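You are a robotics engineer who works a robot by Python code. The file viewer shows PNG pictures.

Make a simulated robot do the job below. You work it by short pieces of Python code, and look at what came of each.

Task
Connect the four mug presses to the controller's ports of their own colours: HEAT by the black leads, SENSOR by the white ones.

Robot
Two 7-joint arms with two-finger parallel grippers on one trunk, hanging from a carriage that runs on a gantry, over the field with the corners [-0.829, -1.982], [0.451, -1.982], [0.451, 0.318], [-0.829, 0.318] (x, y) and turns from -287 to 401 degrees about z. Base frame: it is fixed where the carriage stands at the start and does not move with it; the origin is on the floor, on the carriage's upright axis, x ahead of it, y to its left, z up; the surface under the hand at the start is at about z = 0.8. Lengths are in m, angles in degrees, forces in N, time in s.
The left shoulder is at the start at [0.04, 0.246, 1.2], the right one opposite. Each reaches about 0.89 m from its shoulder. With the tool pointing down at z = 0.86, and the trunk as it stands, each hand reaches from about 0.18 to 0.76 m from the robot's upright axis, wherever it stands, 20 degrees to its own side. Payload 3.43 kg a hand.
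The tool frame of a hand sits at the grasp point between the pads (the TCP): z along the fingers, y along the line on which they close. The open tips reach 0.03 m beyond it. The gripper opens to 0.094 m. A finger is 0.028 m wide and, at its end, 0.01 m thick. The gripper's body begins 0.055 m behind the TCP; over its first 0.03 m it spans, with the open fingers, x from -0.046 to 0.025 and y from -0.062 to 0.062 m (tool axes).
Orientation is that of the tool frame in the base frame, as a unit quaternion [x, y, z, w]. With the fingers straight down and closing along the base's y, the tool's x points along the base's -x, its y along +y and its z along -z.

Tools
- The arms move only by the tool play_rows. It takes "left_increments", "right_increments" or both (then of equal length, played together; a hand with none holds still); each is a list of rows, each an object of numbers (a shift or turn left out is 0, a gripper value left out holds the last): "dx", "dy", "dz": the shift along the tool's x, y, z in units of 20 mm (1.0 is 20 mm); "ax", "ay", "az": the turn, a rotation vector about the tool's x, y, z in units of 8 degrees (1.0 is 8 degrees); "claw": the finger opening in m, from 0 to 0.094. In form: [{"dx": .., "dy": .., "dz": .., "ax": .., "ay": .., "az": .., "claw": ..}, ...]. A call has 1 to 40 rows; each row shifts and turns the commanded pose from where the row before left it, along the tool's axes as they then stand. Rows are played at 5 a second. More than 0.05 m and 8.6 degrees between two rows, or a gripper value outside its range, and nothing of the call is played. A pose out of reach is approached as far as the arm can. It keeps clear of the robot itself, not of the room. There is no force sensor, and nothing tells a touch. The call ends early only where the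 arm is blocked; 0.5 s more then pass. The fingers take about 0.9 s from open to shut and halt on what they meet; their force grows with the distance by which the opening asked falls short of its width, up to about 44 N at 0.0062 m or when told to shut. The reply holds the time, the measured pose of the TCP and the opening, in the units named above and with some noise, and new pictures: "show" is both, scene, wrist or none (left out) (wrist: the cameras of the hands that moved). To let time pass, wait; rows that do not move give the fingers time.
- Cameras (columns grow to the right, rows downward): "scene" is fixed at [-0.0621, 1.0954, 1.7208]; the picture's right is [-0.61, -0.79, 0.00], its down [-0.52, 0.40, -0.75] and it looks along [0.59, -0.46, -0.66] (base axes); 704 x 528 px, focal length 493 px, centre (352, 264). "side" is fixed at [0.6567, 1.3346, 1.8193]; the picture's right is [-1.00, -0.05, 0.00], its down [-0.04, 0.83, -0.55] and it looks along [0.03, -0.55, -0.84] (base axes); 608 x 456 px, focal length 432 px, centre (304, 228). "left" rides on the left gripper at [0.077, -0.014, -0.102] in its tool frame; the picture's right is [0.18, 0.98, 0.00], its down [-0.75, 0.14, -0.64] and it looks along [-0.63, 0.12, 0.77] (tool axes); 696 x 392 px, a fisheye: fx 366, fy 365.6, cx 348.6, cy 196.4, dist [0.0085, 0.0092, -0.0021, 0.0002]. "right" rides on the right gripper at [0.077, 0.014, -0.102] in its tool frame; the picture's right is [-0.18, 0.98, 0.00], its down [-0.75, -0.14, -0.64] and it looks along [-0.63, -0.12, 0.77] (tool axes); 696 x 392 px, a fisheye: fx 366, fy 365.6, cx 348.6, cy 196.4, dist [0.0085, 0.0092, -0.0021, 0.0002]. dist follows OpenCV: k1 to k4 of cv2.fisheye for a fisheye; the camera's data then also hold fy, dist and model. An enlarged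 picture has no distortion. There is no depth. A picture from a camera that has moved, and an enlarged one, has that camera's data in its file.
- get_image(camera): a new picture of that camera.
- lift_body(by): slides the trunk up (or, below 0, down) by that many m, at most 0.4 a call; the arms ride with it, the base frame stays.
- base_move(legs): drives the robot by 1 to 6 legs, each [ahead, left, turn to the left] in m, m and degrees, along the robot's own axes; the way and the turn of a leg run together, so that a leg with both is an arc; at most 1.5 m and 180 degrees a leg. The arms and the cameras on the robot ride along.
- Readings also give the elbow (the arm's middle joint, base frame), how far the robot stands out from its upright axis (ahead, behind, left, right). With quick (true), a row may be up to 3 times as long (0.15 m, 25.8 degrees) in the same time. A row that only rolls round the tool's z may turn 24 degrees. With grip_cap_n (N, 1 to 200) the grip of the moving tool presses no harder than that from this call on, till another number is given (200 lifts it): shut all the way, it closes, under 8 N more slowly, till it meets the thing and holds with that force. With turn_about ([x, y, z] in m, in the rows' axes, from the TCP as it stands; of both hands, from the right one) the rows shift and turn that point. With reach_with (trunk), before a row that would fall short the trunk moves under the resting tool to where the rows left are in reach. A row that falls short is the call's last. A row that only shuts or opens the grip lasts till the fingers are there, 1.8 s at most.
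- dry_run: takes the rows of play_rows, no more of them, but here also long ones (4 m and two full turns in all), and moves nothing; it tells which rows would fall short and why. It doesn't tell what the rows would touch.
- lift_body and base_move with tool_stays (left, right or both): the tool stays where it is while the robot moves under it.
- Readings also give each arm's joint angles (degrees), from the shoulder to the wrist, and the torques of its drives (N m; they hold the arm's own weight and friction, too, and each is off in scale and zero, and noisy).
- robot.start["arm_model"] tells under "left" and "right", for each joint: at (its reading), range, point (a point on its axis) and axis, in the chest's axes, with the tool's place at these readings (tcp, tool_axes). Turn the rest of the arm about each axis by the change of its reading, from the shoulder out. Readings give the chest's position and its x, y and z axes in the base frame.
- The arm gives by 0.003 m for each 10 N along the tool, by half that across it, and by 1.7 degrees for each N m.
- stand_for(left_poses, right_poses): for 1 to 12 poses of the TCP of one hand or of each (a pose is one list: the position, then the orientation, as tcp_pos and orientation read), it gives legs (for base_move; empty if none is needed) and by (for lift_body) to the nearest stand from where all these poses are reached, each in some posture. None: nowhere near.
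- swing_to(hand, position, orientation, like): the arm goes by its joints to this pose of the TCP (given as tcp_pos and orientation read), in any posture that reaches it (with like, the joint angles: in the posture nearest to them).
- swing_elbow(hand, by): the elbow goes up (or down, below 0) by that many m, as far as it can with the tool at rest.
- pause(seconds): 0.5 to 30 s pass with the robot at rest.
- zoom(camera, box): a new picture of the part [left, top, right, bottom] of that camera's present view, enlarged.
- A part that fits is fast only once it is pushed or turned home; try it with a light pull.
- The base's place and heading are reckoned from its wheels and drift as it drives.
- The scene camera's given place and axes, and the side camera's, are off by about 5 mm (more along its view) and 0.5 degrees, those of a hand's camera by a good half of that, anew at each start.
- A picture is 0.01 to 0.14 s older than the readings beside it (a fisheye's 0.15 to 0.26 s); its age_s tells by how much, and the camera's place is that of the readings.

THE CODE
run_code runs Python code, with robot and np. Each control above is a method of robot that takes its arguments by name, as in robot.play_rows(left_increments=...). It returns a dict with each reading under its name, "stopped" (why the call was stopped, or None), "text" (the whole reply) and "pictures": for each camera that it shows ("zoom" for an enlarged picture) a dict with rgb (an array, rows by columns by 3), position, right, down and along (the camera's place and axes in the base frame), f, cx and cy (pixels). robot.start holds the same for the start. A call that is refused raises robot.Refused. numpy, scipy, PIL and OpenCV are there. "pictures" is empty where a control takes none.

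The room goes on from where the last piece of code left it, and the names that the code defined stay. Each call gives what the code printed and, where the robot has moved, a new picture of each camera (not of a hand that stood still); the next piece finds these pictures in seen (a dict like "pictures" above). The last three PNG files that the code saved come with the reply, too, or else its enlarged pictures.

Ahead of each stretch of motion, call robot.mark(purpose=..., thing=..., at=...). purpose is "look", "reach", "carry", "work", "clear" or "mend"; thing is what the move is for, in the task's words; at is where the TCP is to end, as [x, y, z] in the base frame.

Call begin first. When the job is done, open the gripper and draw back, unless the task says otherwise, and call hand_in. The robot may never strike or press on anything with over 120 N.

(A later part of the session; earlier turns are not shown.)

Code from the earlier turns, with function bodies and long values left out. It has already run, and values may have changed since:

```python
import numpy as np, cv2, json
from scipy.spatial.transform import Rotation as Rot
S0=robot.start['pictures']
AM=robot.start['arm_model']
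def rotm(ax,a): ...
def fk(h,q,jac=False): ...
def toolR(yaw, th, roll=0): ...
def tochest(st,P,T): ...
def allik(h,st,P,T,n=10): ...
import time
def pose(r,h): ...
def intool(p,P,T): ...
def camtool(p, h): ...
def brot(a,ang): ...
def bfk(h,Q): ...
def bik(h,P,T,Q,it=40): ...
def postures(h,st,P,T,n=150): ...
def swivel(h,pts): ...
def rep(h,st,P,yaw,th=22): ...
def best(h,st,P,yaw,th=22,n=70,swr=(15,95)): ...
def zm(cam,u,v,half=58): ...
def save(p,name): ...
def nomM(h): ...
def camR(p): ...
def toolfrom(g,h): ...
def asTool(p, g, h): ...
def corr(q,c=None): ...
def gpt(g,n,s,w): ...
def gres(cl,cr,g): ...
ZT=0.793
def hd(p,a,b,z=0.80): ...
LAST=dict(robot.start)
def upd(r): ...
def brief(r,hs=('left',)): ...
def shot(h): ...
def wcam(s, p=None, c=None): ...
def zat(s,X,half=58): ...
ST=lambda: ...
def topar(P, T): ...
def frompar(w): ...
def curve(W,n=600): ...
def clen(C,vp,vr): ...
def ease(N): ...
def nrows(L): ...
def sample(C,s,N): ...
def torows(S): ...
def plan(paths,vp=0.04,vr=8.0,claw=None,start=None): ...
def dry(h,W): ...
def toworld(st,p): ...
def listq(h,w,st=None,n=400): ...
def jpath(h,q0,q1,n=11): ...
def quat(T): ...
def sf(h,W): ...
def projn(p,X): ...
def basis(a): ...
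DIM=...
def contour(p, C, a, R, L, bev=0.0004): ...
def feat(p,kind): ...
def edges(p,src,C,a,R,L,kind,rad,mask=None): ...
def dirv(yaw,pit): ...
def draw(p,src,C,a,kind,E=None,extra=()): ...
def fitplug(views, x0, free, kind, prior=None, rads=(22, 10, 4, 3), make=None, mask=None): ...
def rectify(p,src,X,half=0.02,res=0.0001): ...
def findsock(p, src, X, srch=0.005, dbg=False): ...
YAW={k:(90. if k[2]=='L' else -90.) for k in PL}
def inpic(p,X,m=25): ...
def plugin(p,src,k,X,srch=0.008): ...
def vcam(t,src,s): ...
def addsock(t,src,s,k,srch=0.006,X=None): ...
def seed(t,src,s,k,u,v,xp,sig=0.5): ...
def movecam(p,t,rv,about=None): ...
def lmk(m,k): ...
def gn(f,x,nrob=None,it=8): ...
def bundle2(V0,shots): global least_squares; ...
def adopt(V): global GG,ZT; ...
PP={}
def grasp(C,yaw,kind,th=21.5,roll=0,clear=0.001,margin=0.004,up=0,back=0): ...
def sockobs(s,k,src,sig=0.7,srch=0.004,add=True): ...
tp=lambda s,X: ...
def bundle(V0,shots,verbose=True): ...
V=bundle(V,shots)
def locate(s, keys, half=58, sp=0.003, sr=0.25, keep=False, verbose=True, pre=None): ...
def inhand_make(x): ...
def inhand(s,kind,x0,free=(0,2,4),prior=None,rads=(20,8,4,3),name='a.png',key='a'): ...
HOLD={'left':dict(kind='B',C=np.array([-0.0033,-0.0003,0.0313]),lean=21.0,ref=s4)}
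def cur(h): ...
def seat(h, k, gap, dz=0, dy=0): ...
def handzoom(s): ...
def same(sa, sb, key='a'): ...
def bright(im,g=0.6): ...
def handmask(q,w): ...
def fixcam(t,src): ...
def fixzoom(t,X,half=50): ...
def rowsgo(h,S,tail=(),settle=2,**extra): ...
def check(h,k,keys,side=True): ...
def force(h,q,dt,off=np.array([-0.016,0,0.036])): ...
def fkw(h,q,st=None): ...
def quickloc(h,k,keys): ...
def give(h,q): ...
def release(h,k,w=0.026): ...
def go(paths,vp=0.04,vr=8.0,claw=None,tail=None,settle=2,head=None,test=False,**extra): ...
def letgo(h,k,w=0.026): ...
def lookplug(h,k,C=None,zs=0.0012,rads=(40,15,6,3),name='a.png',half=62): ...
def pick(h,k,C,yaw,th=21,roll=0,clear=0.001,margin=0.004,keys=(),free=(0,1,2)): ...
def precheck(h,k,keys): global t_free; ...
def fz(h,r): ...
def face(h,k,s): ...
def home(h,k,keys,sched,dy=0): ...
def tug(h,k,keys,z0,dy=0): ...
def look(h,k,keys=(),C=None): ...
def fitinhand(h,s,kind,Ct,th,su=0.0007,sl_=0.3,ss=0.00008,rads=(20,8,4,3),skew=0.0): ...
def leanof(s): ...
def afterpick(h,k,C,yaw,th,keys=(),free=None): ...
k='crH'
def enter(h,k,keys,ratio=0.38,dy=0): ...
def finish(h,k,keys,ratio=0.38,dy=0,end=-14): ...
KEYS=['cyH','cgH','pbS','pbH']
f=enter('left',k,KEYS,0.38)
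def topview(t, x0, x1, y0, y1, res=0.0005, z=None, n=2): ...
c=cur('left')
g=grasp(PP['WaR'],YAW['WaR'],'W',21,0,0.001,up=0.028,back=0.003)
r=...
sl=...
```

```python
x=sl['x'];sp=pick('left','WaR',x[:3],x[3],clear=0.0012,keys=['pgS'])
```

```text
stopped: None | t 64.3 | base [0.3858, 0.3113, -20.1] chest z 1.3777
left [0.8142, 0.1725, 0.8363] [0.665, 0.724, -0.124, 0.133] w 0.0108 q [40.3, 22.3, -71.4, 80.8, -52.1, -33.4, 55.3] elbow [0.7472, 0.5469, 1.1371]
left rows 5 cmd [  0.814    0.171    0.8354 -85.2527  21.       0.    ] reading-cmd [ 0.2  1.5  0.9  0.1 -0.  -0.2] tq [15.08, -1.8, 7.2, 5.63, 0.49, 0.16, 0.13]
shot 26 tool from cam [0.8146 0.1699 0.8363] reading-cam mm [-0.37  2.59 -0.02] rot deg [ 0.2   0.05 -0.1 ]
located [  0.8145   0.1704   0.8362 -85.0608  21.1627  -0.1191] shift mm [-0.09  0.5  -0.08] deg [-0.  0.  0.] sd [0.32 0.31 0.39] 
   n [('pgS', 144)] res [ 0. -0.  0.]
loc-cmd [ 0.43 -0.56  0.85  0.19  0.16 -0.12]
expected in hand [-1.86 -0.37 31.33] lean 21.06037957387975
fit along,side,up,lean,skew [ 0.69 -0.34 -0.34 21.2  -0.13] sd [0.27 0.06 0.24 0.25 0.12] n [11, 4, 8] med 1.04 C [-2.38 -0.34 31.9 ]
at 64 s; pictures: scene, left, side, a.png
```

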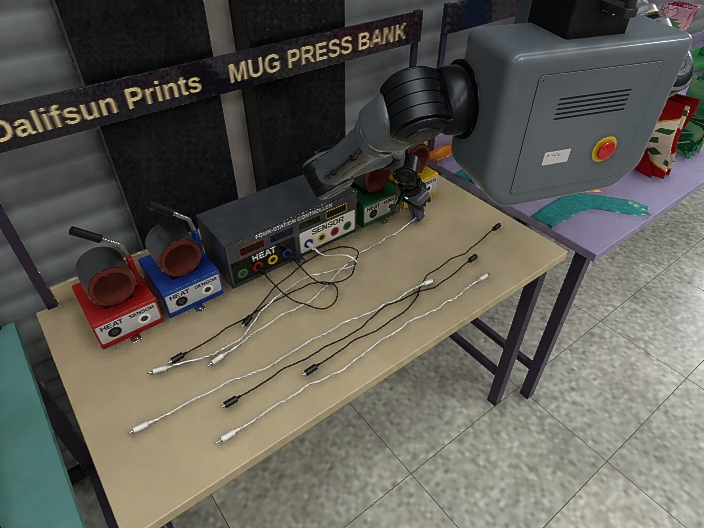

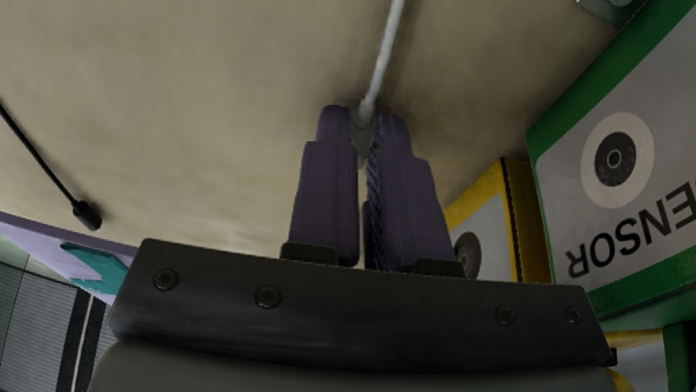

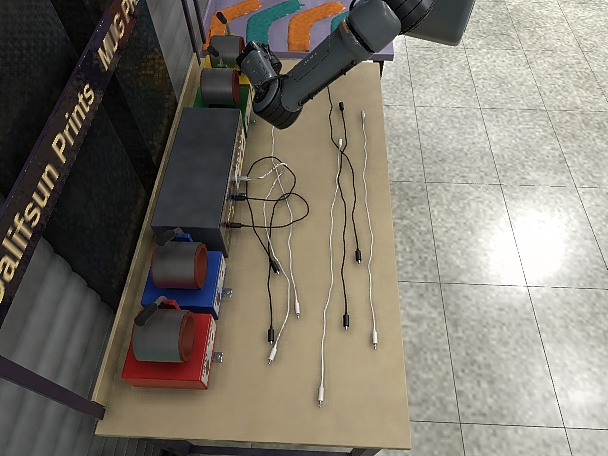

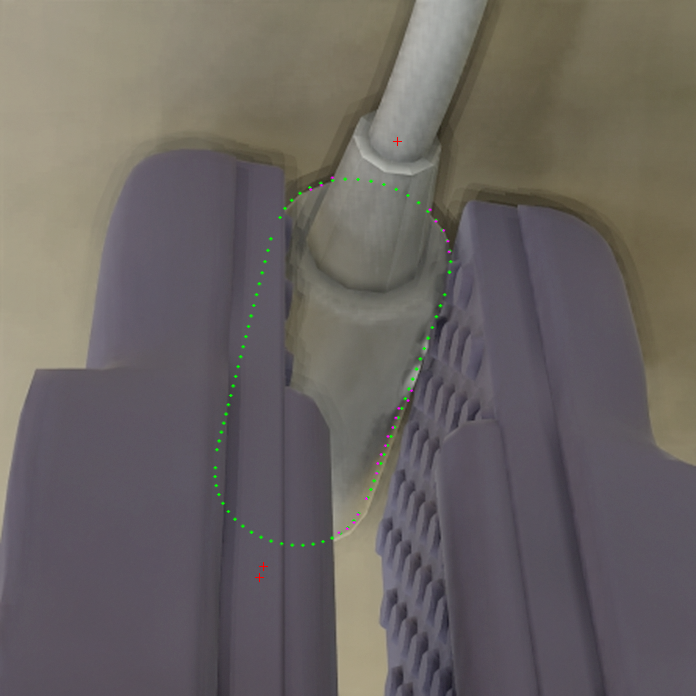

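```python
HOLD['left'].update(C=np.array([-0.0022,-0.00034,0.03135]),lean=21.1)
k='crS';e=seat('left',k,0.025)
robot.mark(purpose='carry',thing='white lead plug to the controller\'s red SENSOR port',at=[float(v) for v in e[:3]])
c=cur('left')
r=go({'left':[c+[-0.012,0.012,0.075,5,0,0],[0.765,0.33,0.925,-38,21],[0.752,e[1],0.897,0,21],[0.787,e[1],e[2]+0.003,0,e[4]],e]},vp=0.035,vr=7.5)
if r: s=precheck('left',k,['cgS','pgH','pgS','cyS','cyH'])
```

```text
stopped: None | t 68.1 | base [0.3858, 0.3113, -20.1] chest z 1.3774
left [0.8301, 0.4401, 0.8698] [0.002, 0.983, 0.001, 0.182] w 0.0108 q [21.3, 54.4, -58.0, 113.0, -54.5, -59.5, 135.7] elbow [0.6869, 0.7408, 1.1799]
left rows 18 cmd [ 0.8278  0.4391  0.8695  0.0686 21.1     0.    ] reading-cmd [ 2.3  1.   0.3 -0.3 -0.1  0.2] tq [9.1, 5.96, 6.88, 4.98, 0.37, -0.28, 0.1]
shot 27 tool from cam [0.8304 0.4395 0.8702] reading-cam mm [-0.27  0.61 -0.38] rot deg [-0.    0.18  0.01]
pgS out of view
located [ 0.8294  0.439   0.8705 -0.1564 21.1587  0.0659] shift mm [-0.96 -0.47  0.27] deg [-0.09  0.    0.05] sd [0.15 0.09 0.23] 
   n [('cgS', 142), ('pgH', 139), ('cyS', 64), ('cyH', 126)] res [ 0.4  0.2  0.3 -0.2 -0.1 -0.5 -1.5 -0.4  2.3  0.2 -0.  -0.9]
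loc-cmd [ 1.65 -0.04  0.96 -0.23  0.06  0.07]
give (array([0.0007, 0.0001, 0.0003]), array([-0.0016, -0.0741,  0.0455]))
at 68 s; pictures: scene, left, side, a.png
```

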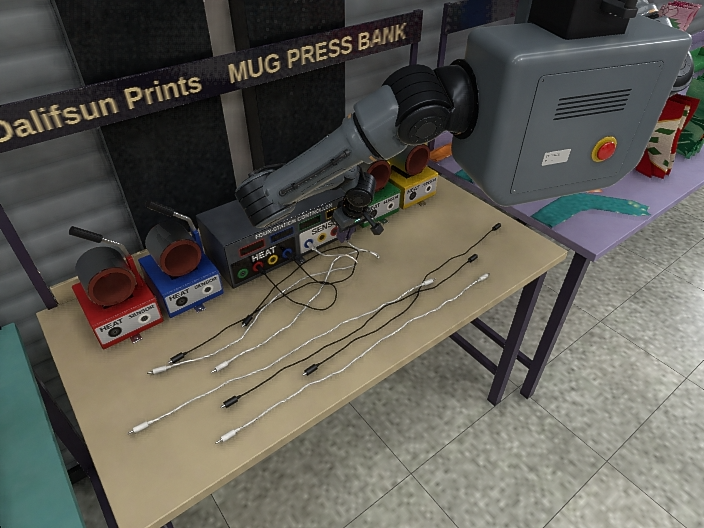

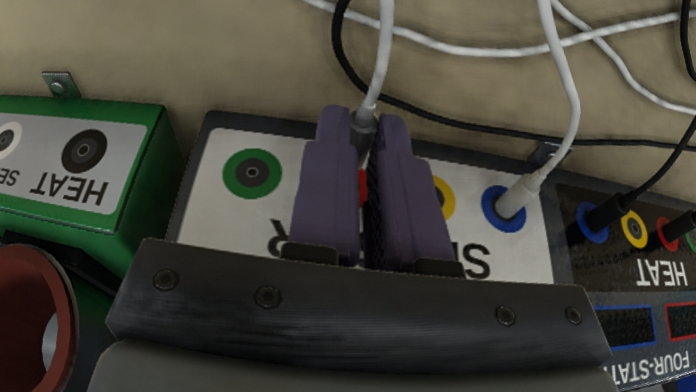

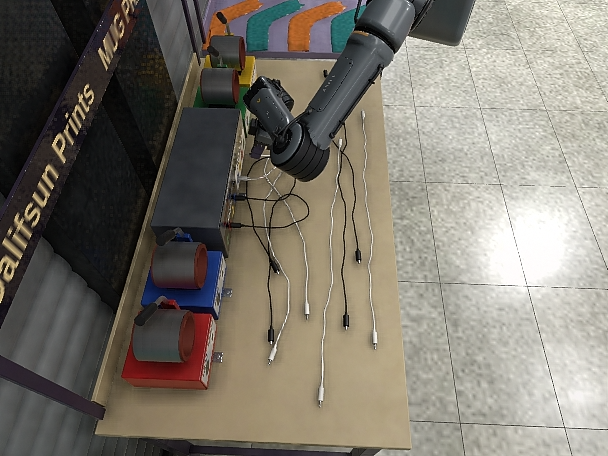

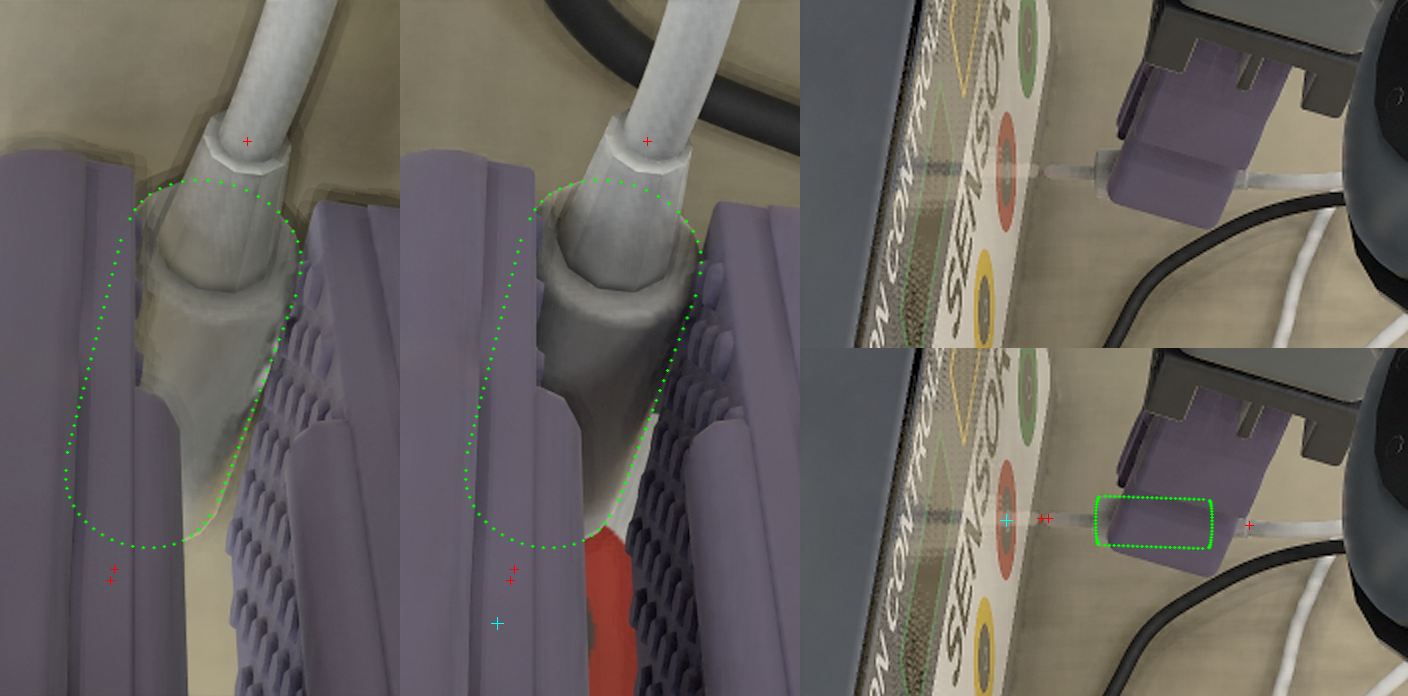

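```python
H=HOLD['left'];H['C']=H['C']+toolR(0,H['lean']).T@[0,0,-0.0004]
KEYS=['cgS','pgH','cyH']
f=enter('left',k,KEYS,0.27)
if f[0]>-7.5 and abs(f[1])<0.8 and abs(f[2])<1.2: s=finish('left',k,KEYS,0.27,end=-12.5)
else: s=check('left',k,KEYS)
```

```text
stopped None t 69.8 w 0.0105 q [22.7, 53.3, -56.6, 110.0, -56.3, -57.5, 135.1] tq [12.13, 7.77, 9.4, 3.63, 0.98, -1.24, 0.18]
force [5.7 1.  0.5]
shot 28 tool from cam [0.8482 0.4396 0.8694] reading-cam mm [-0.71  0.43  0.3 ] rot deg [0.   0.05 0.04]
face-socket [-5.64 -0.14 -0.22] actual-cmd [-5.31 -0.21 -1.34  0.08 -0.66  0.07]
stopped None t 71.1 w 0.0105 q [23.5, 52.9, -55.7, 108.6, -58.1, -55.8, 135.0] tq [17.22, 11.09, 13.48, 1.48, 2.13, -2.86, 0.17]
force [15.4  2.6  1.4]
shot 29 tool from cam [0.8538 0.4404 0.8698] reading-cam mm [ 0.59 -1.14  0.84] rot deg [0.14 0.18 0.14]
face-socket [-0.02  0.02 -0.18] actual-cmd [-11.77   0.09  -2.65  -0.2   -1.47   0.01]
stopped None t 72.2 w 0.0105 q [22.3, 53.7, -56.8, 110.1, -53.9, -58.0, 133.5] tq [6.47, 7.17, 5.12, 6.03, -0.58, 0.16, 0.17]
force [-6.7  2.8  3.5]
shot 30 tool from cam [0.852  0.4396 0.8695] reading-cam mm [ 2.02 -0.05 -0.09] rot deg [0.05 0.12 0.12]
located [ 0.8525  0.4392  0.8702  0.357  21.558  -0.058 ] shift mm [ 0.51 -0.39  0.74] deg [-0.04 -0.    0.  ] sd [0.14 0.07 0.13] 
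   n [('cgS', 142), ('pgH', 144), ('cyH', 126)] res [-0.1  0.1  0.5  0.1 -0.1 -0.4  0.  -0.1 -1.2]
actual-cmd mm [ 3.23  0.08  1.04  0.29  0.46 -0.06]
plug face - socket mm [-0.04  0.19  0.56]
at 72 s; pictures: scene, left, side, a.png
```

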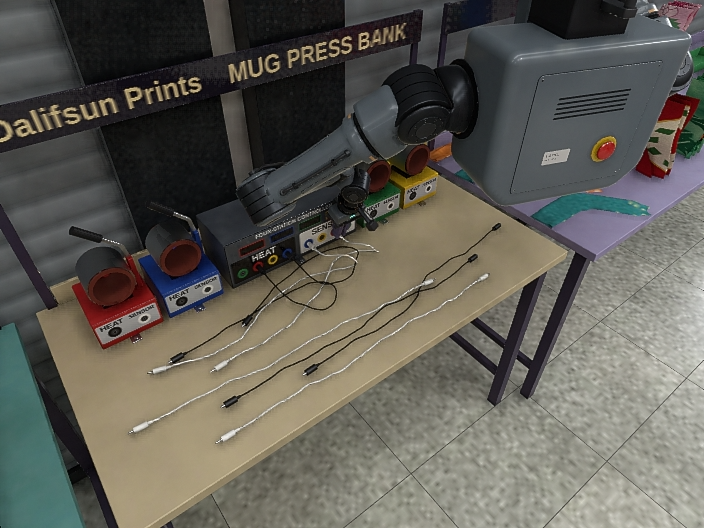

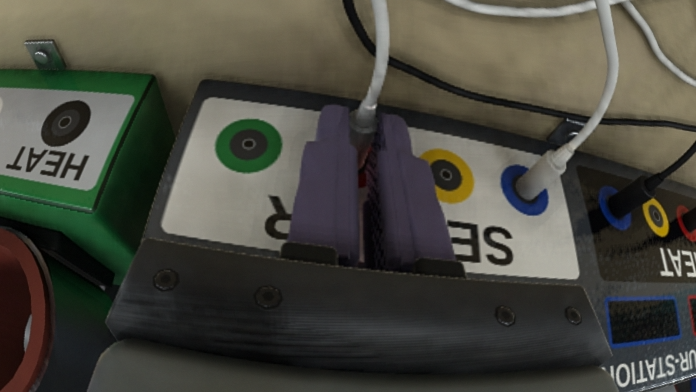

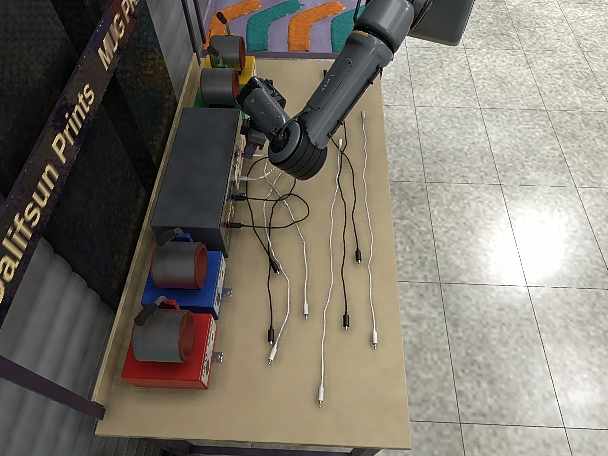

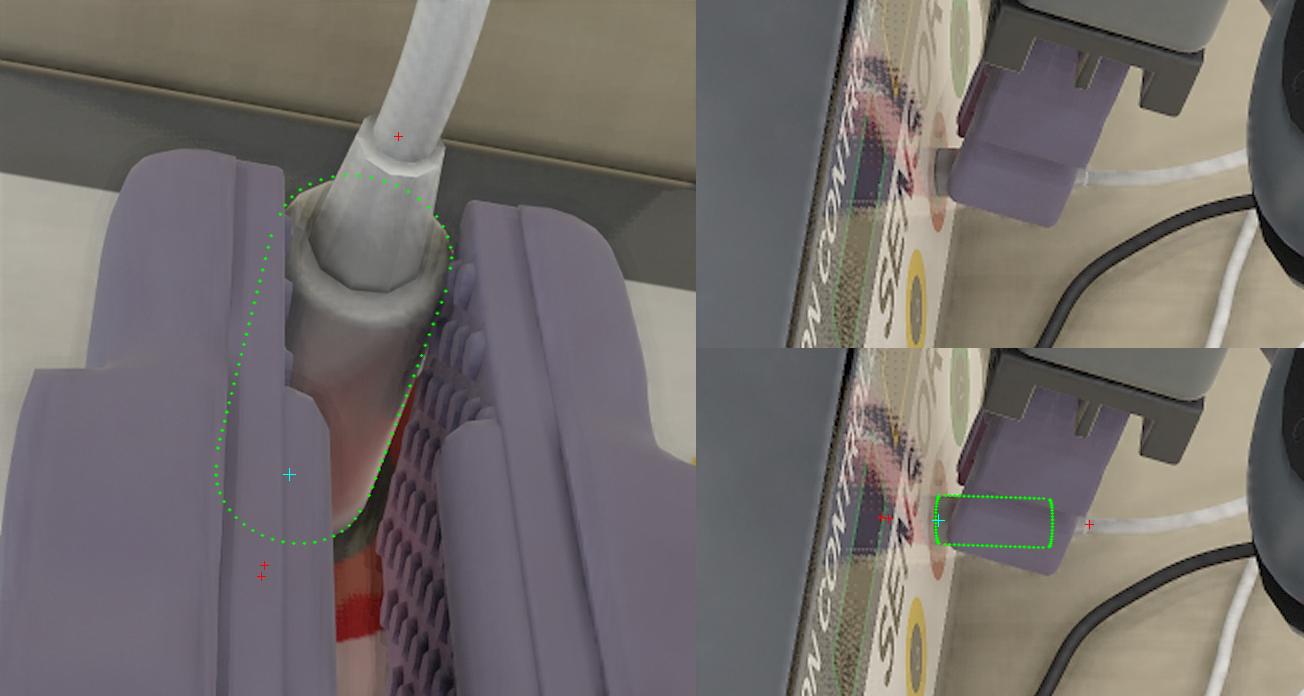

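```python
def refind(k,X,yaw,cams=('side','scene')):
    YAW[k]=yaw;d=DIM[k[0]];X=np.array([X[0],X[1],ZT+d['R']]);views=[]
    for t in cams:
        src,p=fixzoom(t,X,45);views.append((p,src))
    x,Es,m,n=fitplug(views,[*X,yaw,0,d['R'],d['L']],[0,1,3],k[0],rads=(10,5,3))
    x2,_,m2,n2=fitplug(views,x,[0,1,2,3,4],k[0],rads=(4,3)) if len(views)>1 else (x,0,0,0)
    print(k,np.round(x[:4],4),'med %.2f'%m,n,'| free dz %.1f pitch %.1f'%((x2[2]-X[2])*1e3,x2[4]));PP[k]=x[:3].copy();YAW[k]=x[3]
    return [draw(p,src,x[:3],dirv(x[3],0),k[0],E) for (p,src),E in zip(views,Es)]
save(np.vstack([topview('side',0.60,0.86,0.68,1.12,0.0004)]),'a.png')
o=refind('W1L',[0.741,1.028],76);o=refind('B2L',[0.749,0.983],90);o=refind('B1L',[0.754,0.797],121)
c=cur('left');gW=grasp(PP['W1L'],YAW['W1L'],'W',21);gB=grasp(PP['B2L'],YAW['B2L'],'B',21)
S=lambda k,g=0.0:np.r_[lmk(V['m'],k)+[-0.028-g,0,0.027],0,21,0]
up=np.array([0,0,0.07,0,0,0])
seq=[c+[-0.03,0,0.06,0,0,0],[0.78,0.65,0.94,15,21],[0.75,0.88,0.93,50,21],gW+up,gW,gW+up,[0.76,0.9,0.91,20,21],S('pbS',.05),S('pbS',-0.014),S('pbS',.03)+up,gB+up,gB,gB+up,[0.78,1.07,0.89,10,21],S('prH',-0.014)]
print(dry('left',seq))
```

```text
W1L [ 0.7405  1.0298  0.8075 74.4512] med 0.15 151 | free dz 0.0 pitch -0.2
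B2L [ 0.7473  0.985   0.8087 93.8953] med 0.27 145 | free dz 0.2 pitch 0.5
B1L [  0.753    0.8004   0.8087 119.4982] med 0.32 129 | free dz 0.1 pitch -0.1
left hand would fall short: row 5, 15 (row 5: joint 3, 7 at its end (1 is at the shoulder); short by 0.02 m and 0.0 degrees; another posture of the arm reaches the last pose; with reach_with the robot looks for a place from which the rows are in reach)
at 72 s; pictures: scene, side, a.png
```

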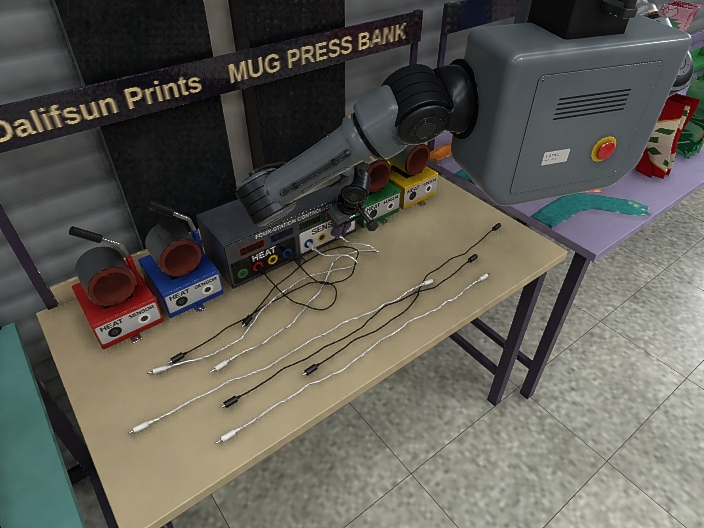

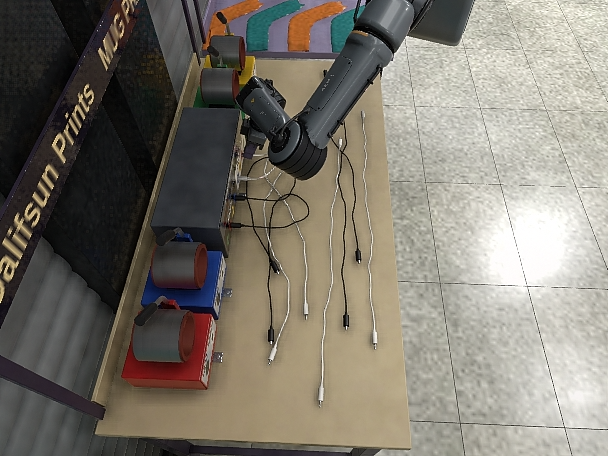

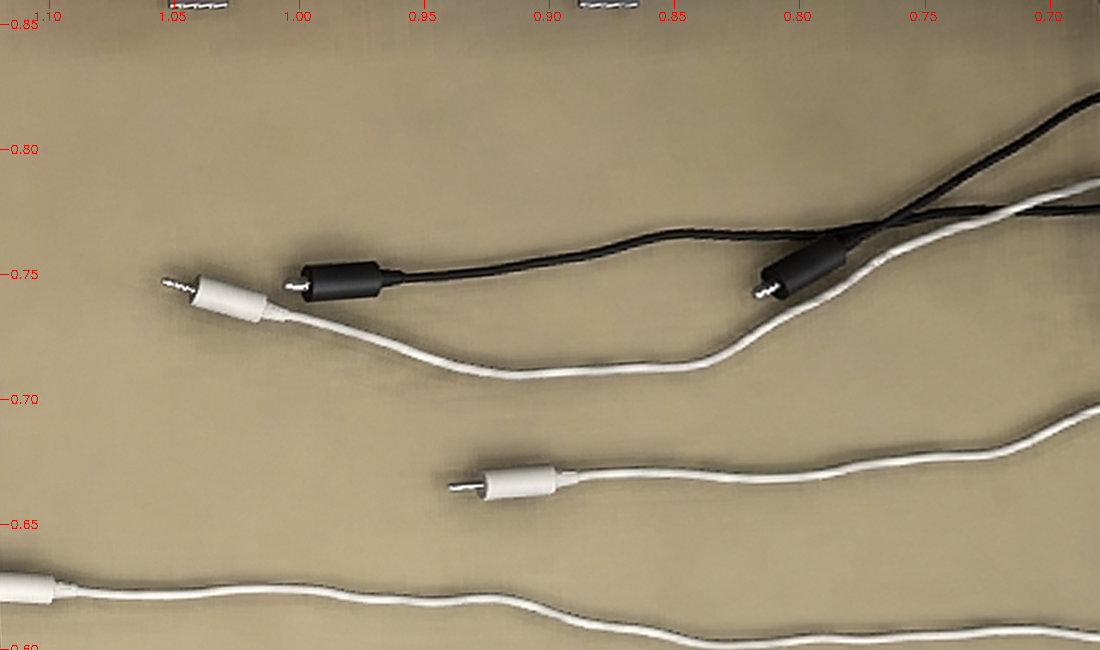

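```python
def simik(h,q,W,st=None,step=0.02,wt=None,verbose=True,w0=None):
    st=st or ST();q=np.array(q,float);rg=np.array(AM[h]['range']);prev=fkw(h,q,st) if w0 is None else w0;out=[];wt=np.ones(7) if wt is None else np.array(wt,float);mm=99
    for w in W:
        w=np.r_[w,np.zeros(6-len(w))];n=int(max(np.linalg.norm(w[:3]-prev[:3])/step,np.abs(w[3:]-prev[3:]).max()/4))+1;lo=99
        for u in np.linspace(0,1,n+1)[1:]:
            p,t=tochest(st,*frompar(prev*(1-u)+w*u))
            for it in range(3):
                P,T,J,pts=fk(h,q,True);e=np.r_[p-P,0.2*Rot.from_matrix(t@T.T).as_rotvec()];J=J.copy();J[3:]*=0.2;Jw=J*wt
                q+=np.degrees(wt*(Jw.T@np.linalg.solve(Jw@Jw.T+1e-5*np.eye(6),e)))
            lo=min(lo,np.minimum(q-rg[:,0],rg[:,1]-q).min())
        prev=w;out.append(q.copy());mm=min(mm,lo)
        if verbose:print('  ',np.round(w[:4],2),np.round(q),'mar %d'%lo,'elbow z %.2f'%toworld(st,fk(h,q,True)[3][3])[2],'err %.3f'%np.linalg.norm(e))
    return out,mm
simik('left',[48.2,1.1,-75.9,54.7,-46.8,-31.5,47.9],[[0.82,0.1,0.93,-82,21,3],[0.80,0.25,0.955,-62,21,0],[0.755,0.46,0.935,-22,21],[0.74,0.59,0.90,-2,21],[0.8276,0.6025,0.869,0,21]])
print('observed [14.5, 81.4, -65.9, 116.5, -23.8, -40.7, 119.0]')
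simik('left',[40.3,22.3,-71.4,80.8,-52.1,-33.4,55.3],[[0.80,0.2,0.90,-75,21],[0.765,0.33,0.92,-38,21],[0.76,0.43,0.895,-3,21],[0.8278,0.4391,0.8695,0,21]])
print('observed [21.3, 54.4, -58.0, 113.0, -54.5, -59.5, 135.7]')
o=simik('left',LAST['left_joint angles'],seq)
```

```text
[  0.82   0.1    0.93 -82.  ] [ 48.  13. -66.  82. -66. -42.  70.] mar 17 elbow z 1.16 err 0.000
   [  0.8    0.25   0.96 -62.  ] [ 37.  34. -58. 112. -77. -46. 100.] mar 7 elbow z 1.15 err 0.000
   [  0.76   0.46   0.94 -22.  ] [ 12.  69. -53. 134. -51. -56. 120.] mar 7 elbow z 1.24 err 0.000
   [ 0.74  0.59  0.9  -2.  ] [ -3.  88. -61. 131.  -9. -49. 112.] mar 9 elbow z 1.34 err 0.000
   [0.83 0.6  0.87 0.  ] [  4.  80. -54. 116. -25. -41. 117.] mar 15 elbow z 1.30 err 0.000
observed [14.5, 81.4, -65.9, 116.5, -23.8, -40.7, 119.0]
   [  0.8   0.2   0.9 -75. ] [ 39.  28. -66.  98. -63. -42.  76.] mar 21 elbow z 1.14 err 0.000
   [  0.76   0.33   0.92 -38.  ] [ 26.  44. -59. 122. -68. -59. 117.] mar 15 elbow z 1.15 err 0.000
   [ 0.76  0.43  0.9  -3.  ] [ 14.  53. -54. 124. -66. -68. 146.] mar 16 elbow z 1.17 err 0.000
   [0.83 0.44 0.87 0.  ] [ 19.  54. -55. 113. -54. -60. 134.] mar 22 elbow z 1.17 err 0.000
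observed [21.3, 54.4, -58.0, 113.0, -54.5, -59.5, 135.7]
   [0.82 0.44 0.93 0.07] [ 24.  53. -51. 121. -81. -60. 158.] mar 3 elbow z 1.18 err 0.000
   [ 0.78  0.65  0.94 15.  ] [  1.  98. -55. 131. -25. -43. 142.] mar 6 elbow z 1.40 err 0.000
   [ 0.75  0.88  0.93 50.  ] [ -4. 110. -73. 111.  -7. -21. 165.] mar 7 elbow z 1.46 err 0.000
   [ 0.74  1.02  0.9  74.45] [ -3. 102. -78.  85. -11.  -5. 184.] mar -12 elbow z 1.42 err 0.000
   [ 0.74  1.02  0.83 74.45] [ -3.  90. -76.  74. -12.  -5. 181.] mar -11 elbow z 1.35 err 0.000
   [ 0.74  1.02  0.9  74.45] [ -3. 102. -77.  85. -11.  -5. 184.] mar -12 elbow z 1.42 err 0.000
   [ 0.76  0.9   0.91 20.  ] [ -9. 106. -77. 102.  12. -10. 133.] mar -9 elbow z 1.44 err 0.000
   [0.8  0.84 0.87 0.  ] [ -9.  98. -68.  97.   7.  -7. 112.] mar 41 elbow z 1.39 err 0.000
   [0.87 0.84 0.87 0.  ] [ -4.  94. -60.  90.  -6.  -4. 110.] mar 48 elbow z 1.37 err 0.000
   [0.82 0.84 0.94 0.  ] [ -6. 109. -68. 105.   4.  -5. 116.] mar 37 elbow z 1.46 err 0.000
   [ 0.75  0.97  0.9  93.9 ] [  3. 100. -71.  89. -30.  -8. 203.] mar -30 elbow z 1.41 err 0.000
   [ 0.75  0.97  0.83 93.9 ] [  2.  89. -71.  78. -29. -10. 199.] mar -30 elbow z 1.34 err 0.000
   [ 0.75  0.97  0.9  93.9 ] [  3. 100. -71.  89. -30.  -8. 203.] mar -31 elbow z 1.41 err 0.000
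   [ 0.78  1.07  0.89 10.  ] [-11.  89. -83.  54.  23.  22. 132.] mar -27 elbow z 1.34 err 0.000
   [0.87 1.08 0.87 0.  ] [ 11.  69. -82.  16.   2.  46. 108.] mar 13 elbow z 1.23 err 0.001
at 72 s; pictures: none, as the robot has not moved
```

```python
o=refind('W2L',[0.666,0.912],95)
g1=grasp(PP['B1L'],YAW['B1L'],'B',15);g2=grasp(PP['W2L'],YAW['W2L'],'W',15);gW=grasp(PP['W1L'],YAW['W1L'],'W',15);gB=grasp(PP['B2L'],YAW['B2L'],'B',15)
S=lambda k,g=0.0,th=15:np.r_[lmk(V['m'],k)+[-0.026-g,0,0.027],0,th,0]
up=np.array([0,0,0.06,0,0,0])
seqL=[gW+up,gW,gW+up,[0.76,0.9,0.91,20,15],S('pbS',.05),S('pbS',-0.014),S('pbS',.03)+up,gB+up,gB,gB+up,[0.78,1.07,0.89,10,15],S('prH',-0.014),S('prH',.03)+up,g1+up,g1,g1+up,S('pbH',.07)+up/2,S('pbH',-0.014),S('pbH',.03)+up,g2+up,g2,g2+up,S('prS',.07)+up/2,S('prS',-0.014)]
def qs(h,w,st,n=250,step=12):
    P,T=frompar(np.r_[w,np.zeros(6-len(w))]);Q,mar,pts=postures(h,st,P,T,n);sw=swivel(h,pts) if len(Q) else np.array([]);out=[]
    for lo in range(-24,120,step):
        k=np.where((sw>=lo)&(sw<lo+step)&(Q[:,1]<100)&(Q[:,0]<110)&(mar>0))[0] if len(Q) else []
        if len(k):j=k[np.argmax(mar[k])];out.append((sw[j],Q[j]))
    return out
t0=time.time()
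for st in [(0.3858,0.3113,-20.1,1.378),(0.3858,0.3113,-20.1,1.33),(0.44,0.3113,0,1.33),(0.44,0.3113,15,1.31)]:
    print(st)
    for sw,q in qs('left',seqL[0],st):
        if not -5<sw<85:continue
        o,mm=simik('left',q,seqL[1:],st,step=0.04,verbose=False,w0=np.array(seqL[0]));o=np.array(o);rg=np.array(AM['left']['range'])
        el=min(toworld(st,fk('left',q_,True)[3][3])[2] for q_ in o);M=np.minimum(o-rg[:,0],rg[:,1]-o)
        print('   sw %d'%sw,np.round(q),'min margin %d'%mm,'at',np.unravel_index(M.argmin(),M.shape),'per joint',np.round(M.min(0)),'elbow min %.2f'%el)
print(time.time()-t0)
```

```text
W2L [ 0.6674  0.9147  0.8075 94.6227] med 0.21 154 | free dz -0.0 pitch 0.4
(0.3858, 0.3113, -20.1, 1.378)
   sw 10 [ -4.  19.  84.  79. -24. -82.  36.] min margin -87 at (np.int64(18), np.int64(3)) per joint [ 56.  28.  44. -87.  10.  12.  95.] elbow min 1.05
   sw 19 [ -9.  23.  83.  75. -46. -78.  59.] min margin -2799 at (np.int64(10), np.int64(4)) per joint [ -554.  -686.  -648. -1890. -2799. -1283. -1549.] elbow min 1.04
   sw 24 [-12.  25.  82.  73. -54. -76.  69.] min margin -31 at (np.int64(5), np.int64(4)) per joint [ 42.  22.  55.  18. -32.   6.  82.] elbow min 1.04
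   sw 47 [-24.  33.  71.  69. -67. -61.  95.] min margin -7 at (np.int64(5), np.int64(4)) per joint [35. 21. 52. 16. -4.  9. 52.] elbow min 1.04
   sw 49 [-25.  34.  70.  69. -67. -60.  97.] min margin -2 at (np.int64(5), np.int64(4)) per joint [34. 22. 56. 20. -2.  4. 50.] elbow min 1.04
   sw 60 [-31.  37.  65.  69. -68. -52. 105.] min margin -69 at (np.int64(12), np.int64(6)) per joint [ 26.  42.  40.  26.   5.  49. -69.] elbow min 1.13
   sw 83 [-44.  45.  54.  70. -64. -37. 120.] min margin -68 at (np.int64(12), np.int64(6)) per joint [  9.  40.  26.  32.  11.  68. -69.] elbow min 1.17
(0.3858, 0.3113, -20.1, 1.33)
   sw -2 [  3.  23.  73.  80.  57. -88. -37.] min margin -4 at (np.int64(20), np.int64(4)) per joint [36. 24. 56. 31. -4. -4. 65.] elbow min 1.00
   sw 8 [ -3.  23.  90.  81. -54. -88.  59.] min margin -750 at (np.int64(14), np.int64(4)) per joint [-332.   33. -642. -318. -750. -669. -157.] elbow min 1.03
   sw 13 [ -5.  26.  90.  77. -66. -86.  72.] min margin -114 at (np.int64(14), np.int64(6)) per joint [ 39.  33.  -2.   5. -42. -35. -61.] elbow min 1.02
   sw 24 [-11.  31.  86.  73. -80. -80.  90.] min margin -95 at (np.int64(12), np.int64(3)) per joint [ 40.  43.  56. -96. -50.  14.  31.] elbow min 1.02
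   sw 57 [-31.  39.  70.  73. -80. -55. 113.] min margin -61 at (np.int64(14), np.int64(6)) per joint [ 31.  28.  44.   6. -43.  12. -61.] elbow min 1.00
(0.44, 0.3113, 0, 1.33)
   sw 0 [ 12.  21.  44.  80.  69. -89. -42.] min margin -1724 at (np.int64(15), np.int64(2)) per joint [  -94.  -207. -1724.  -815.  -701.  -546. -1116.] elbow min 1.00
   sw 2 [  8.  19.  46.  84.  52. -90. -25.] min margin -3 at (np.int64(14), np.int64(5)) per joint [45. 19. 81. 35. 10. -3. 84.] elbow min 1.00
   sw 18 [  6.  28.  61.  76. -82. -85.  94.] min margin -66 at (np.int64(14), np.int64(6)) per joint [ 45.  34.  80.   5. -41.  15. -67.] elbow min 1.02
   sw 66 [-15.  52.  35.  77. -80. -49. 125.] min margin -65 at (np.int64(14), np.int64(6)) per joint [ 29.  70. 111.   1. -28.  58. -66.] elbow min 1.11
   sw 80 [-21.  59.  29.  78. -75. -40. 132.] min margin -95 at (np.int64(20), np.int64(3)) per joint [ 32.  40.  93. -95.  -1.  69.   7.] elbow min 1.14
(0.44, 0.3113, 15, 1.31)
   sw -2 [ 26.  18.  21.  71.  73. -88. -40.] min margin -1006 at (np.int64(9), np.int64(5)) per joint [ -605.  -614.  -927.  -745.  -813. -1007.  -381.] elbow min 0.98
   sw 11 [ 20.  22.  39.  76. -57. -91.  73.] min margin -8797 at (np.int64(22), np.int64(2)) per joint [-4697. -2197. -8797. -2948. -2941. -4061. -3773.] elbow min 1.03
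   sw 16 [ 21.  25.  37.  72. -72. -89.  89.] min margin -4410 at (np.int64(18), np.int64(3)) per joint [-1678.  -605.  -797. -4411.  -593. -3062. -2191.] elbow min 0.98
   sw 25 [ 22.  31.  31.  68. -82. -83. 103.] min margin -90 at (np.int64(20), np.int64(3)) per joint [ 67.  10.  76. -91. -35.  -4.  56.] elbow min 1.02
   sw 71 [ 24.  55. -10.  69. -80. -46. 131.] min margin -91 at (np.int64(18), np.int64(3)) per joint [ 64.  34. 114. -91.  -8.  51.   9.] elbow min 1.11
   sw 83 [ 29.  61. -25.  70. -76. -37. 136.] min margin -90 at (np.int64(18), np.int64(3)) per joint [ 61.  45. 107. -90.  -4.  51.   6.] elbow min 1.13
26.24414610862732
at 72 s; pictures: 351_zoom.png, 352_zoom.png
```

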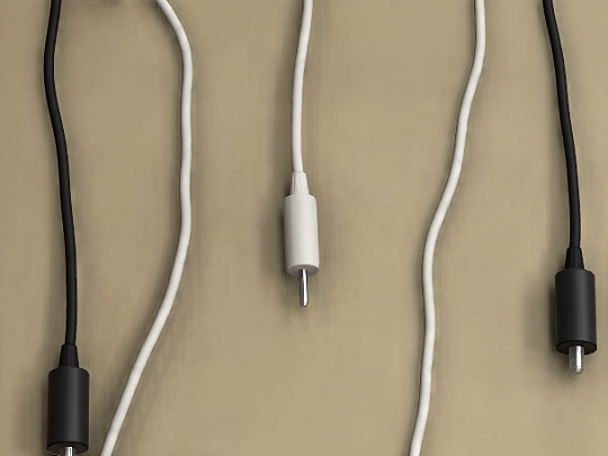

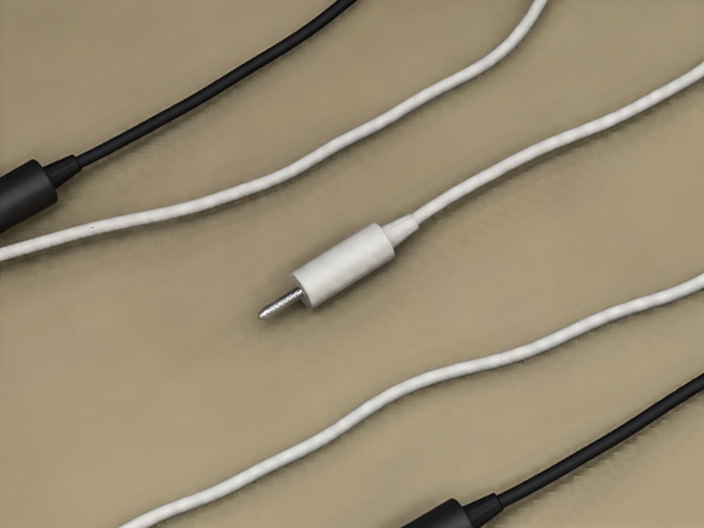

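```python
def simik(h,q,W,st=None,step=0.03,verbose=True,w0=None,mar=2):
    st=st or ST();q=np.array(q,float);rg=np.array(AM[h]['range']);lo_,hi_=rg[:,0]+mar,rg[:,1]-mar;prev=fkw(h,q,st) if w0 is None else np.array(w0);out=[];errs=[]
    for w in W:
        w=np.r_[w,np.zeros(6-len(w))];n=int(max(np.linalg.norm(w[:3]-prev[:3])/step,np.abs(w[3:]-prev[3:]).max()/6))+1;em=0
        for u in np.linspace(0,1,n+1)[1:]:
            p,t=tochest(st,*frompar(prev*(1-u)+w*u))
            for it in range(6):
                P,T,J,pts=fk(h,q,True);e=np.r_[p-P,0.2*Rot.from_matrix(t@T.T).as_rotvec()]
                if np.linalg.norm(e)<3e-4:break
                J=J.copy();J[3:]*=0.2;free=np.ones(7)
                for _ in range(3):
                    Jw=J*free;dq=np.degrees(Jw.T@np.linalg.solve(Jw@Jw.T+2e-4*np.eye(6),e));bad=((q+dq<lo_)&(q<lo_+.3))|((q+dq>hi_)&(q>hi_-.3))
                    if not(bad&(free>0)).any():break
                    free[bad]=0
                q=np.clip(q+dq*min(1,8/max(np.abs(dq).max(),1e-9)),lo_,hi_)
            em=max(em,np.linalg.norm(e))
        prev=w;out.append(q.copy());errs.append(em)
        if verbose:print('  ',np.round(w[:4],2),np.round(q),'elbow',np.round(toworld(st,fk(h,q,True)[3][3]),2),'err %.3f'%em)
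    return np.array(out),np.array(errs)
c=cur('left');w0=np.array([0.82,0.45,0.915,0,19,0]);pre=[[0.78,0.65,0.925,15,17],[0.75,0.88,0.92,50,15]]
for st in [(0.3858,0.3113,-20.1,1.378),(0.3858,0.3113,-20.1,1.34)]:
    for sw,q in qs('left',w0,st):
        if sw>75:continue
        o,er=simik('left',q,pre+seqL,st,step=0.04,verbose=False,w0=w0)
        print('z',st[3],'sw %d'%sw,np.round(q),'elbow z %.2f'%toworld(st,fk('left',q,True)[3][3])[2],'short at',[(i-2,int(e*1e3)) for i,e in enumerate(er) if e>0.002],'j7',np.round(o[[3,10,16,22],6]),'j5',np.round(o[[3,7,10,13,16,19,22,25],4]))
```

```text
z 1.378 sw 9 [-17.   7.   9. 121. -55. -85.  70.] elbow z 1.05 short at [(-2, 7), (11, 4), (12, 3), (13, 39)] j7 [ 55.  71. 161.  74.] j5 [-35. -66. -25.  -2. -81. -60. -32. -53.]
z 1.378 sw 17 [-15.  15. -19. 121.  61. -85. -17.] elbow z 1.05 short at [(11, 4)] j7 [-40. -21.  32. -20.] j5 [43. 28. 54.  0. 81. 17. 55. 12.]
z 1.378 sw 71 [ 13.  51. -39. 119. -80. -60. 148.] elbow z 1.16 short at [(1, 24), (11, 34), (12, 17), (13, 90), (14, 79), (15, 90), (16, 73), (23, 3)] j7 [170. 148. 170. 153.] j5 [-18. -21. -58. -55. -82. -62. -59. -62.]
z 1.34 sw -17 [ -8. -16.  28. 125. -79. -96.  66.] elbow z 1.01 short at [] j7 [-5. 18. 72. 23.] j5 [ 18.  -9.  27. -16.  35. -14.  22. -17.]
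z 1.34 sw -4 [-16.  -6.  16. 127. -52. -92.  54.] elbow z 1.01 short at [] j7 [-5. 18. 72. 23.] j5 [ 18.  -9.  27. -16.  35. -14.  22. -17.]
z 1.34 sw 0 [-18.  -1.  11. 128. -37. -91.  47.] elbow z 1.01 short at [] j7 [-5. 18. 72. 23.] j5 [ 18.  -9.  27. -16.  35. -14.  22. -17.]
z 1.34 sw 23 [-17.  21. -17. 128.  39. -92.   6.] elbow z 1.03 short at [] j7 [-38. -17.  52.  -6.] j5 [47. 31. 59.  7. 66. 14. 53. 10.]
z 1.34 sw 33 [-10.  29. -29. 126.  66. -94.  -7.] elbow z 1.04 short at [] j7 [-54. -26.  52.  -6.] j5 [56. 57. 64. 11. 66. 14. 53. 10.]
z 1.34 sw 36 [ -7.  32. -33. 126.  73. -95. -11.] elbow z 1.04 short at [] j7 [-54. -26.  52.  -6.] j5 [56. 57. 64. 11. 66. 14. 53. 10.]
at 72 s; pictures: none, as the robot has not moved
```

```python
st=ST()
for w in [[0.845,0.44,0.89,0,21,0],[0.82,0.52,0.905,0,21,0],[0.81,0.62,0.91,10,19,0]]:
    print(w)
    for sw,q in qs('left',w,st,400,9):
        if sw>100 or q[4]>20:continue
        o,er=simik('left',q,pre[1:]+seqL,st,step=0.04,verbose=False,w0=np.array(w))
        print('  sw %d'%sw,np.round(q),'elbow z %.3f'%toworld(st,fk('left',q,True)[3][3])[2],'short at',[(i-1,int(e*1e3)) for i,e in enumerate(er) if e>0.002],'j7',np.round(o[[2,9,15,21],6]))
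wt=gW+[0,0,0.075,0,0,0]
for sw,q in qs('left',wt,st):
    if 5<sw<50: print(sw,np.round(q));jpath('left',[24,53,-51,121,-78,-60,155],q,7)
```

```text
[0.845, 0.44, 0.89, 0, 21, 0]
  sw 20 [-17.  17.  -4. 116. -22. -79.  54.] elbow z 1.058 short at [(11, 4), (12, 3), (13, 39)] j7 [ 35.  60. 161.  74.]
  sw 29 [-12.  23.  -5. 115. -50. -77.  85.] elbow z 1.066 short at [(-1, 3), (11, 4), (12, 3), (13, 39)] j7 [ 63.  71. 161.  74.]
  sw 32 [-11.  25.  -6. 114. -54. -76.  90.] elbow z 1.069 short at [(11, 10), (13, 135), (14, 123), (15, 135), (16, 139), (17, 75), (18, 81), (19, 135), (20, 126), (21, 134), (22, 132), (23, 28)] j7 [ 98. 124. 170. 131.]
  sw 39 [ -7.  30. -10. 113. -61. -74. 103.] elbow z 1.080 short at [(11, 7), (13, 135), (14, 123), (15, 135), (16, 139), (17, 75), (18, 81), (19, 135), (20, 126), (21, 134), (22, 132), (23, 28)] j7 [106. 133. 170. 131.]
  sw 49 [ -2.  37. -18. 113. -66. -70. 116.] elbow z 1.100 short at [(11, 6), (12, 5), (13, 39)] j7 [123. 146. 161.  74.]
  sw 65 [  9.  47. -35. 113. -66. -63. 130.] elbow z 1.141 short at [(1, 24), (11, 34), (12, 17), (13, 90), (14, 79), (15, 90), (16, 73), (23, 3)] j7 [170. 148. 170. 153.]
  sw 74 [ 18.  52. -48. 113. -64. -60. 137.] elbow z 1.169 short at [(1, 24), (11, 34), (12, 17), (13, 90), (14, 79), (15, 90), (16, 73), (23, 3)] j7 [170. 148. 170. 153.]
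  sw 82 [ 28.  55. -61. 113. -61. -57. 143.] elbow z 1.195 short at [(1, 24), (11, 34), (12, 17), (13, 90), (14, 79), (15, 90), (16, 73), (23, 3)] j7 [170. 148. 170. 153.]
  sw 88 [ 37.  57. -72. 114. -59. -54. 147.] elbow z 1.214 short at [(1, 24), (11, 34), (12, 17), (13, 90), (14, 79), (15, 90), (16, 73), (23, 3)] j7 [170. 148. 170. 153.]
  sw 94 [ 45.  57. -82. 114. -57. -53. 150.] elbow z 1.232 short at [(1, 24), (11, 34), (12, 17), (13, 90), (14, 79), (15, 90), (16, 73), (23, 3)] j7 [170. 148. 170. 153.]
[0.82, 0.52, 0.905, 0, 21, 0]
  sw 2 [-25.  -5.  16. 124.  -3. -78.   7.] elbow z 1.059 short at [(11, 4)] j7 [ 5. 27. 46. -4.]
  sw 11 [-24.   2.  20. 123. -41. -77.  46.] elbow z 1.057 short at [(11, 4), (12, 3), (13, 39)] j7 [ 43.  70. 161.  74.]
  sw 18 [-23.   8.  19. 122. -54. -75.  63.] elbow z 1.059 short at [(11, 4), (12, 3), (13, 39)] j7 [ 61.  71. 161.  74.]
  sw 25 [-22.  14.  17. 122. -61. -73.  75.] elbow z 1.065 short at [(11, 11), (13, 135), (14, 123), (15, 135), (16, 139), (17, 75), (18, 81), (19, 135), (20, 126), (21, 134), (22, 132), (23, 28)] j7 [ 97. 123. 170. 131.]
  sw 30 [-22.  18.  15. 121. -63. -72.  82.] elbow z 1.071 short at [(11, 11), (13, 135), (14, 123), (15, 135), (16, 139), (17, 75), (18, 81), (19, 135), (20, 126), (21, 134), (22, 132), (23, 28)] j7 [ 97. 123. 170. 131.]
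  sw 43 [-22.  30.   7. 121. -65. -67.  96.] elbow z 1.095 short at [(11, 7), (13, 135), (14, 123), (15, 135), (16, 139), (17, 75), (18, 81), (19, 135), (20, 126), (21, 134), (22, 132), (23, 28)] j7 [104. 131. 170. 131.]
  sw 55 [-20.  39.   1. 121. -63. -64. 106.] elbow z 1.122 short at [(11, 6), (12, 2), (13, 135), (14, 123), (15, 135), (16, 139), (17, 75), (18, 81), (19, 135), (20, 126), (21, 134), (22, 132), (23, 28)] j7 [114. 141. 170. 131.]
  sw 58 [-20.  43.  -2. 121. -63. -63. 108.] elbow z 1.131 short at [(11, 6), (12, 5), (13, 39)] j7 [118. 144. 161.  74.]
  sw 66 [-17.  49.  -8. 122. -60. -60. 114.] elbow z 1.154 short at [(11, 6), (12, 5), (13, 39)] j7 [126. 146. 161.  74.]
  sw 75 [-13.  57. -17. 122. -57. -58. 120.] elbow z 1.182 short at [(11, 6), (12, 5), (13, 39)] j7 [126. 146. 161.  74.]
  sw 84 [ -5.  63. -28. 122. -53. -55. 126.] elbow z 1.211 short at [(1, 24), (11, 34), (12, 17), (13, 90), (14, 79), (15, 90), (16, 73), (23, 3)] j7 [170. 148. 170. 153.]
  sw 93 [  8.  69. -46. 122. -49. -53. 132.] elbow z 1.242 short at [(1, 24), (11, 34), (12, 17), (13, 90), (14, 79), (15, 90), (16, 73), (23, 3)] j7 [170. 148. 170. 153.]
[0.81, 0.62, 0.91, 10, 19, 0]
  sw -2 [-10. -12.  54. 120. -72. -81.  49.] elbow z 1.043 short at [(11, 4), (12, 3), (13, 39)] j7 [ 56.  71. 161.  74.]
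  sw 35 [-23.  16.  33. 119. -81. -67.  92.] elbow z 1.073 short at [(11, 11), (13, 135), (14, 123), (15, 135), (16, 139), (17, 75), (18, 81), (19, 135), (20, 126), (21, 134), (22, 132), (23, 28)] j7 [ 97. 123. 170. 131.]
  sw 47 [-27.  25.  27. 120. -76. -62.  98.] elbow z 1.098 short at [(11, 10), (13, 135), (14, 123), (15, 135), (16, 139), (17, 75), (18, 81), (19, 135), (20, 126), (21, 134), (22, 132), (23, 28)] j7 [ 99. 125. 170. 131.]
  sw 49 [-28.  27.  26. 120. -75. -62.  99.] elbow z 1.103 short at [(11, 9), (13, 135), (14, 123), (15, 135), (16, 139), (17, 75), (18, 81), (19, 135), (20, 126), (21, 134), (22, 132), (23, 28)] j7 [100. 126. 170. 131.]
  sw 60 [-32.  36.  21. 121. -69. -57. 106.] elbow z 1.135 short at [(11, 7), (13, 135), (14, 123), (15, 135), (16, 139), (17, 75), (18, 81), (19, 135), (20, 126), (21, 134), (22, 132), (23, 28)] j7 [108. 134. 170. 131.]
  sw 72 [-35.  46.  16. 121. -63. -54. 112.] elbow z 1.171 short at [(11, 6), (12, 4), (13, 135), (14, 123), (15, 135), (16, 139), (17, 75), (18, 81), (19, 135), (20, 126), (21, 134), (22, 132), (23, 28)] j7 [116. 142. 170. 131.]
  sw 80 [-36.  52.  12. 122. -59. -51. 116.] elbow z 1.198 short at [(11, 6), (12, 5), (13, 39)] j7 [121. 146. 161.  74.]
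  sw 87 [-37.  59.   9. 122. -55. -49. 120.] elbow z 1.223 short at [(11, 6), (12, 5), (13, 39)] j7 [126. 146. 161.  74.]
11.20292062275715 [ -5.  20.  85.  79. -35. -83.  45.]
    [ 0.83  0.43  0.93 -0.15 22.42 -1.02] elbow [0.7  0.73 1.18]
    [ 0.95  0.43  1.    5.6  33.85 -6.56] elbow [0.69 0.72 1.16]
    [ 1.04  0.51  1.05 15.78 40.7  -9.59] elbow [0.67 0.71 1.14]
    [  1.08   0.64   1.08  29.76  41.53 -10.41] elbow [0.65 0.7  1.12]
    [ 1.04  0.8   1.05 45.6  36.5  -8.7 ] elbow [0.62 0.69 1.1 ]
    [ 0.92  0.94  0.99 60.97 27.07 -4.72] elbow [0.58 0.69 1.09]
    [ 0.74  1.02  0.91 74.45 15.    0.  ] elbow [0.54 0.68 1.07]
15.393936948794105 [ -7.  23.  86.  77. -47. -82.  58.]
    [ 0.83  0.43  0.93 -0.15 22.42 -1.02] elbow [0.7  0.73 1.18]
    [ 0.95  0.44  0.99  6.5  32.68 -5.71] elbow [0.69 0.72 1.16]
    [ 1.03  0.52  1.04 17.05 38.43 -8.42] elbow [0.67 0.71 1.14]
    [ 1.06  0.65  1.06 30.76 38.76 -9.19] elbow [0.65 0.71 1.12]
    [ 1.02  0.8   1.04 46.02 34.04 -7.71] elbow [0.61 0.7  1.11]
    [ 0.91  0.94  0.98 60.97 25.61 -4.22] elbow [0.58 0.7  1.09]
    [ 0.74  1.02  0.91 74.45 15.   -0.  ] elbow [0.53 0.69 1.08]
25.034474903895514 [-12.  27.  83.  74. -62. -77.  76.]
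    [ 0.83  0.43  0.93 -0.15 22.42 -1.02] elbow [0.7  0.73 1.18]
    [ 0.93  0.45  0.98  7.89 30.32 -4.42] elbow [0.68 0.72 1.16]
    [ 1.01  0.53  1.01 18.96 34.09 -6.51] elbow [0.66 0.72 1.14]
    [ 1.04  0.66  1.02 32.28 33.58 -7.07] elbow [0.64 0.72 1.13]
    [ 1.    0.8   1.   46.67 29.44 -5.87] elbow [0.6  0.72 1.11]
    [ 0.89  0.93  0.96 60.96 22.83 -3.19] elbow [0.56 0.72 1.1 ]
    [ 0.74  1.02  0.91 74.45 15.   -0.  ] elbow [0.52 0.72 1.09]
40.83114640238688 [-21.  32.  76.  71. -70. -67.  93.]
    [ 0.83  0.43  0.93 -0.15 22.42 -1.02] elbow [0.7  0.73 1.18]
    [ 0.92  0.46  0.96  9.12 26.79 -3.36] elbow [0.68 0.73 1.16]
    [ 0.98  0.54  0.97 20.51 28.05 -4.81] elbow [0.65 0.73 1.15]
    [ 1.    0.66  0.97 33.39 26.6  -5.04] elbow [0.62 0.73 1.13]
    [ 0.96  0.79  0.95 47.05 23.28 -4.  ] elbow [0.59 0.74 1.12]
    [ 0.87  0.92  0.93 60.86 19.1  -2.05] elbow [0.54 0.75 1.12]
    [ 0.74  1.02  0.91 74.45 15.    0.  ] elbow [0.5  0.75 1.12]
at 72 s; pictures: none, as the robot has not moved
```

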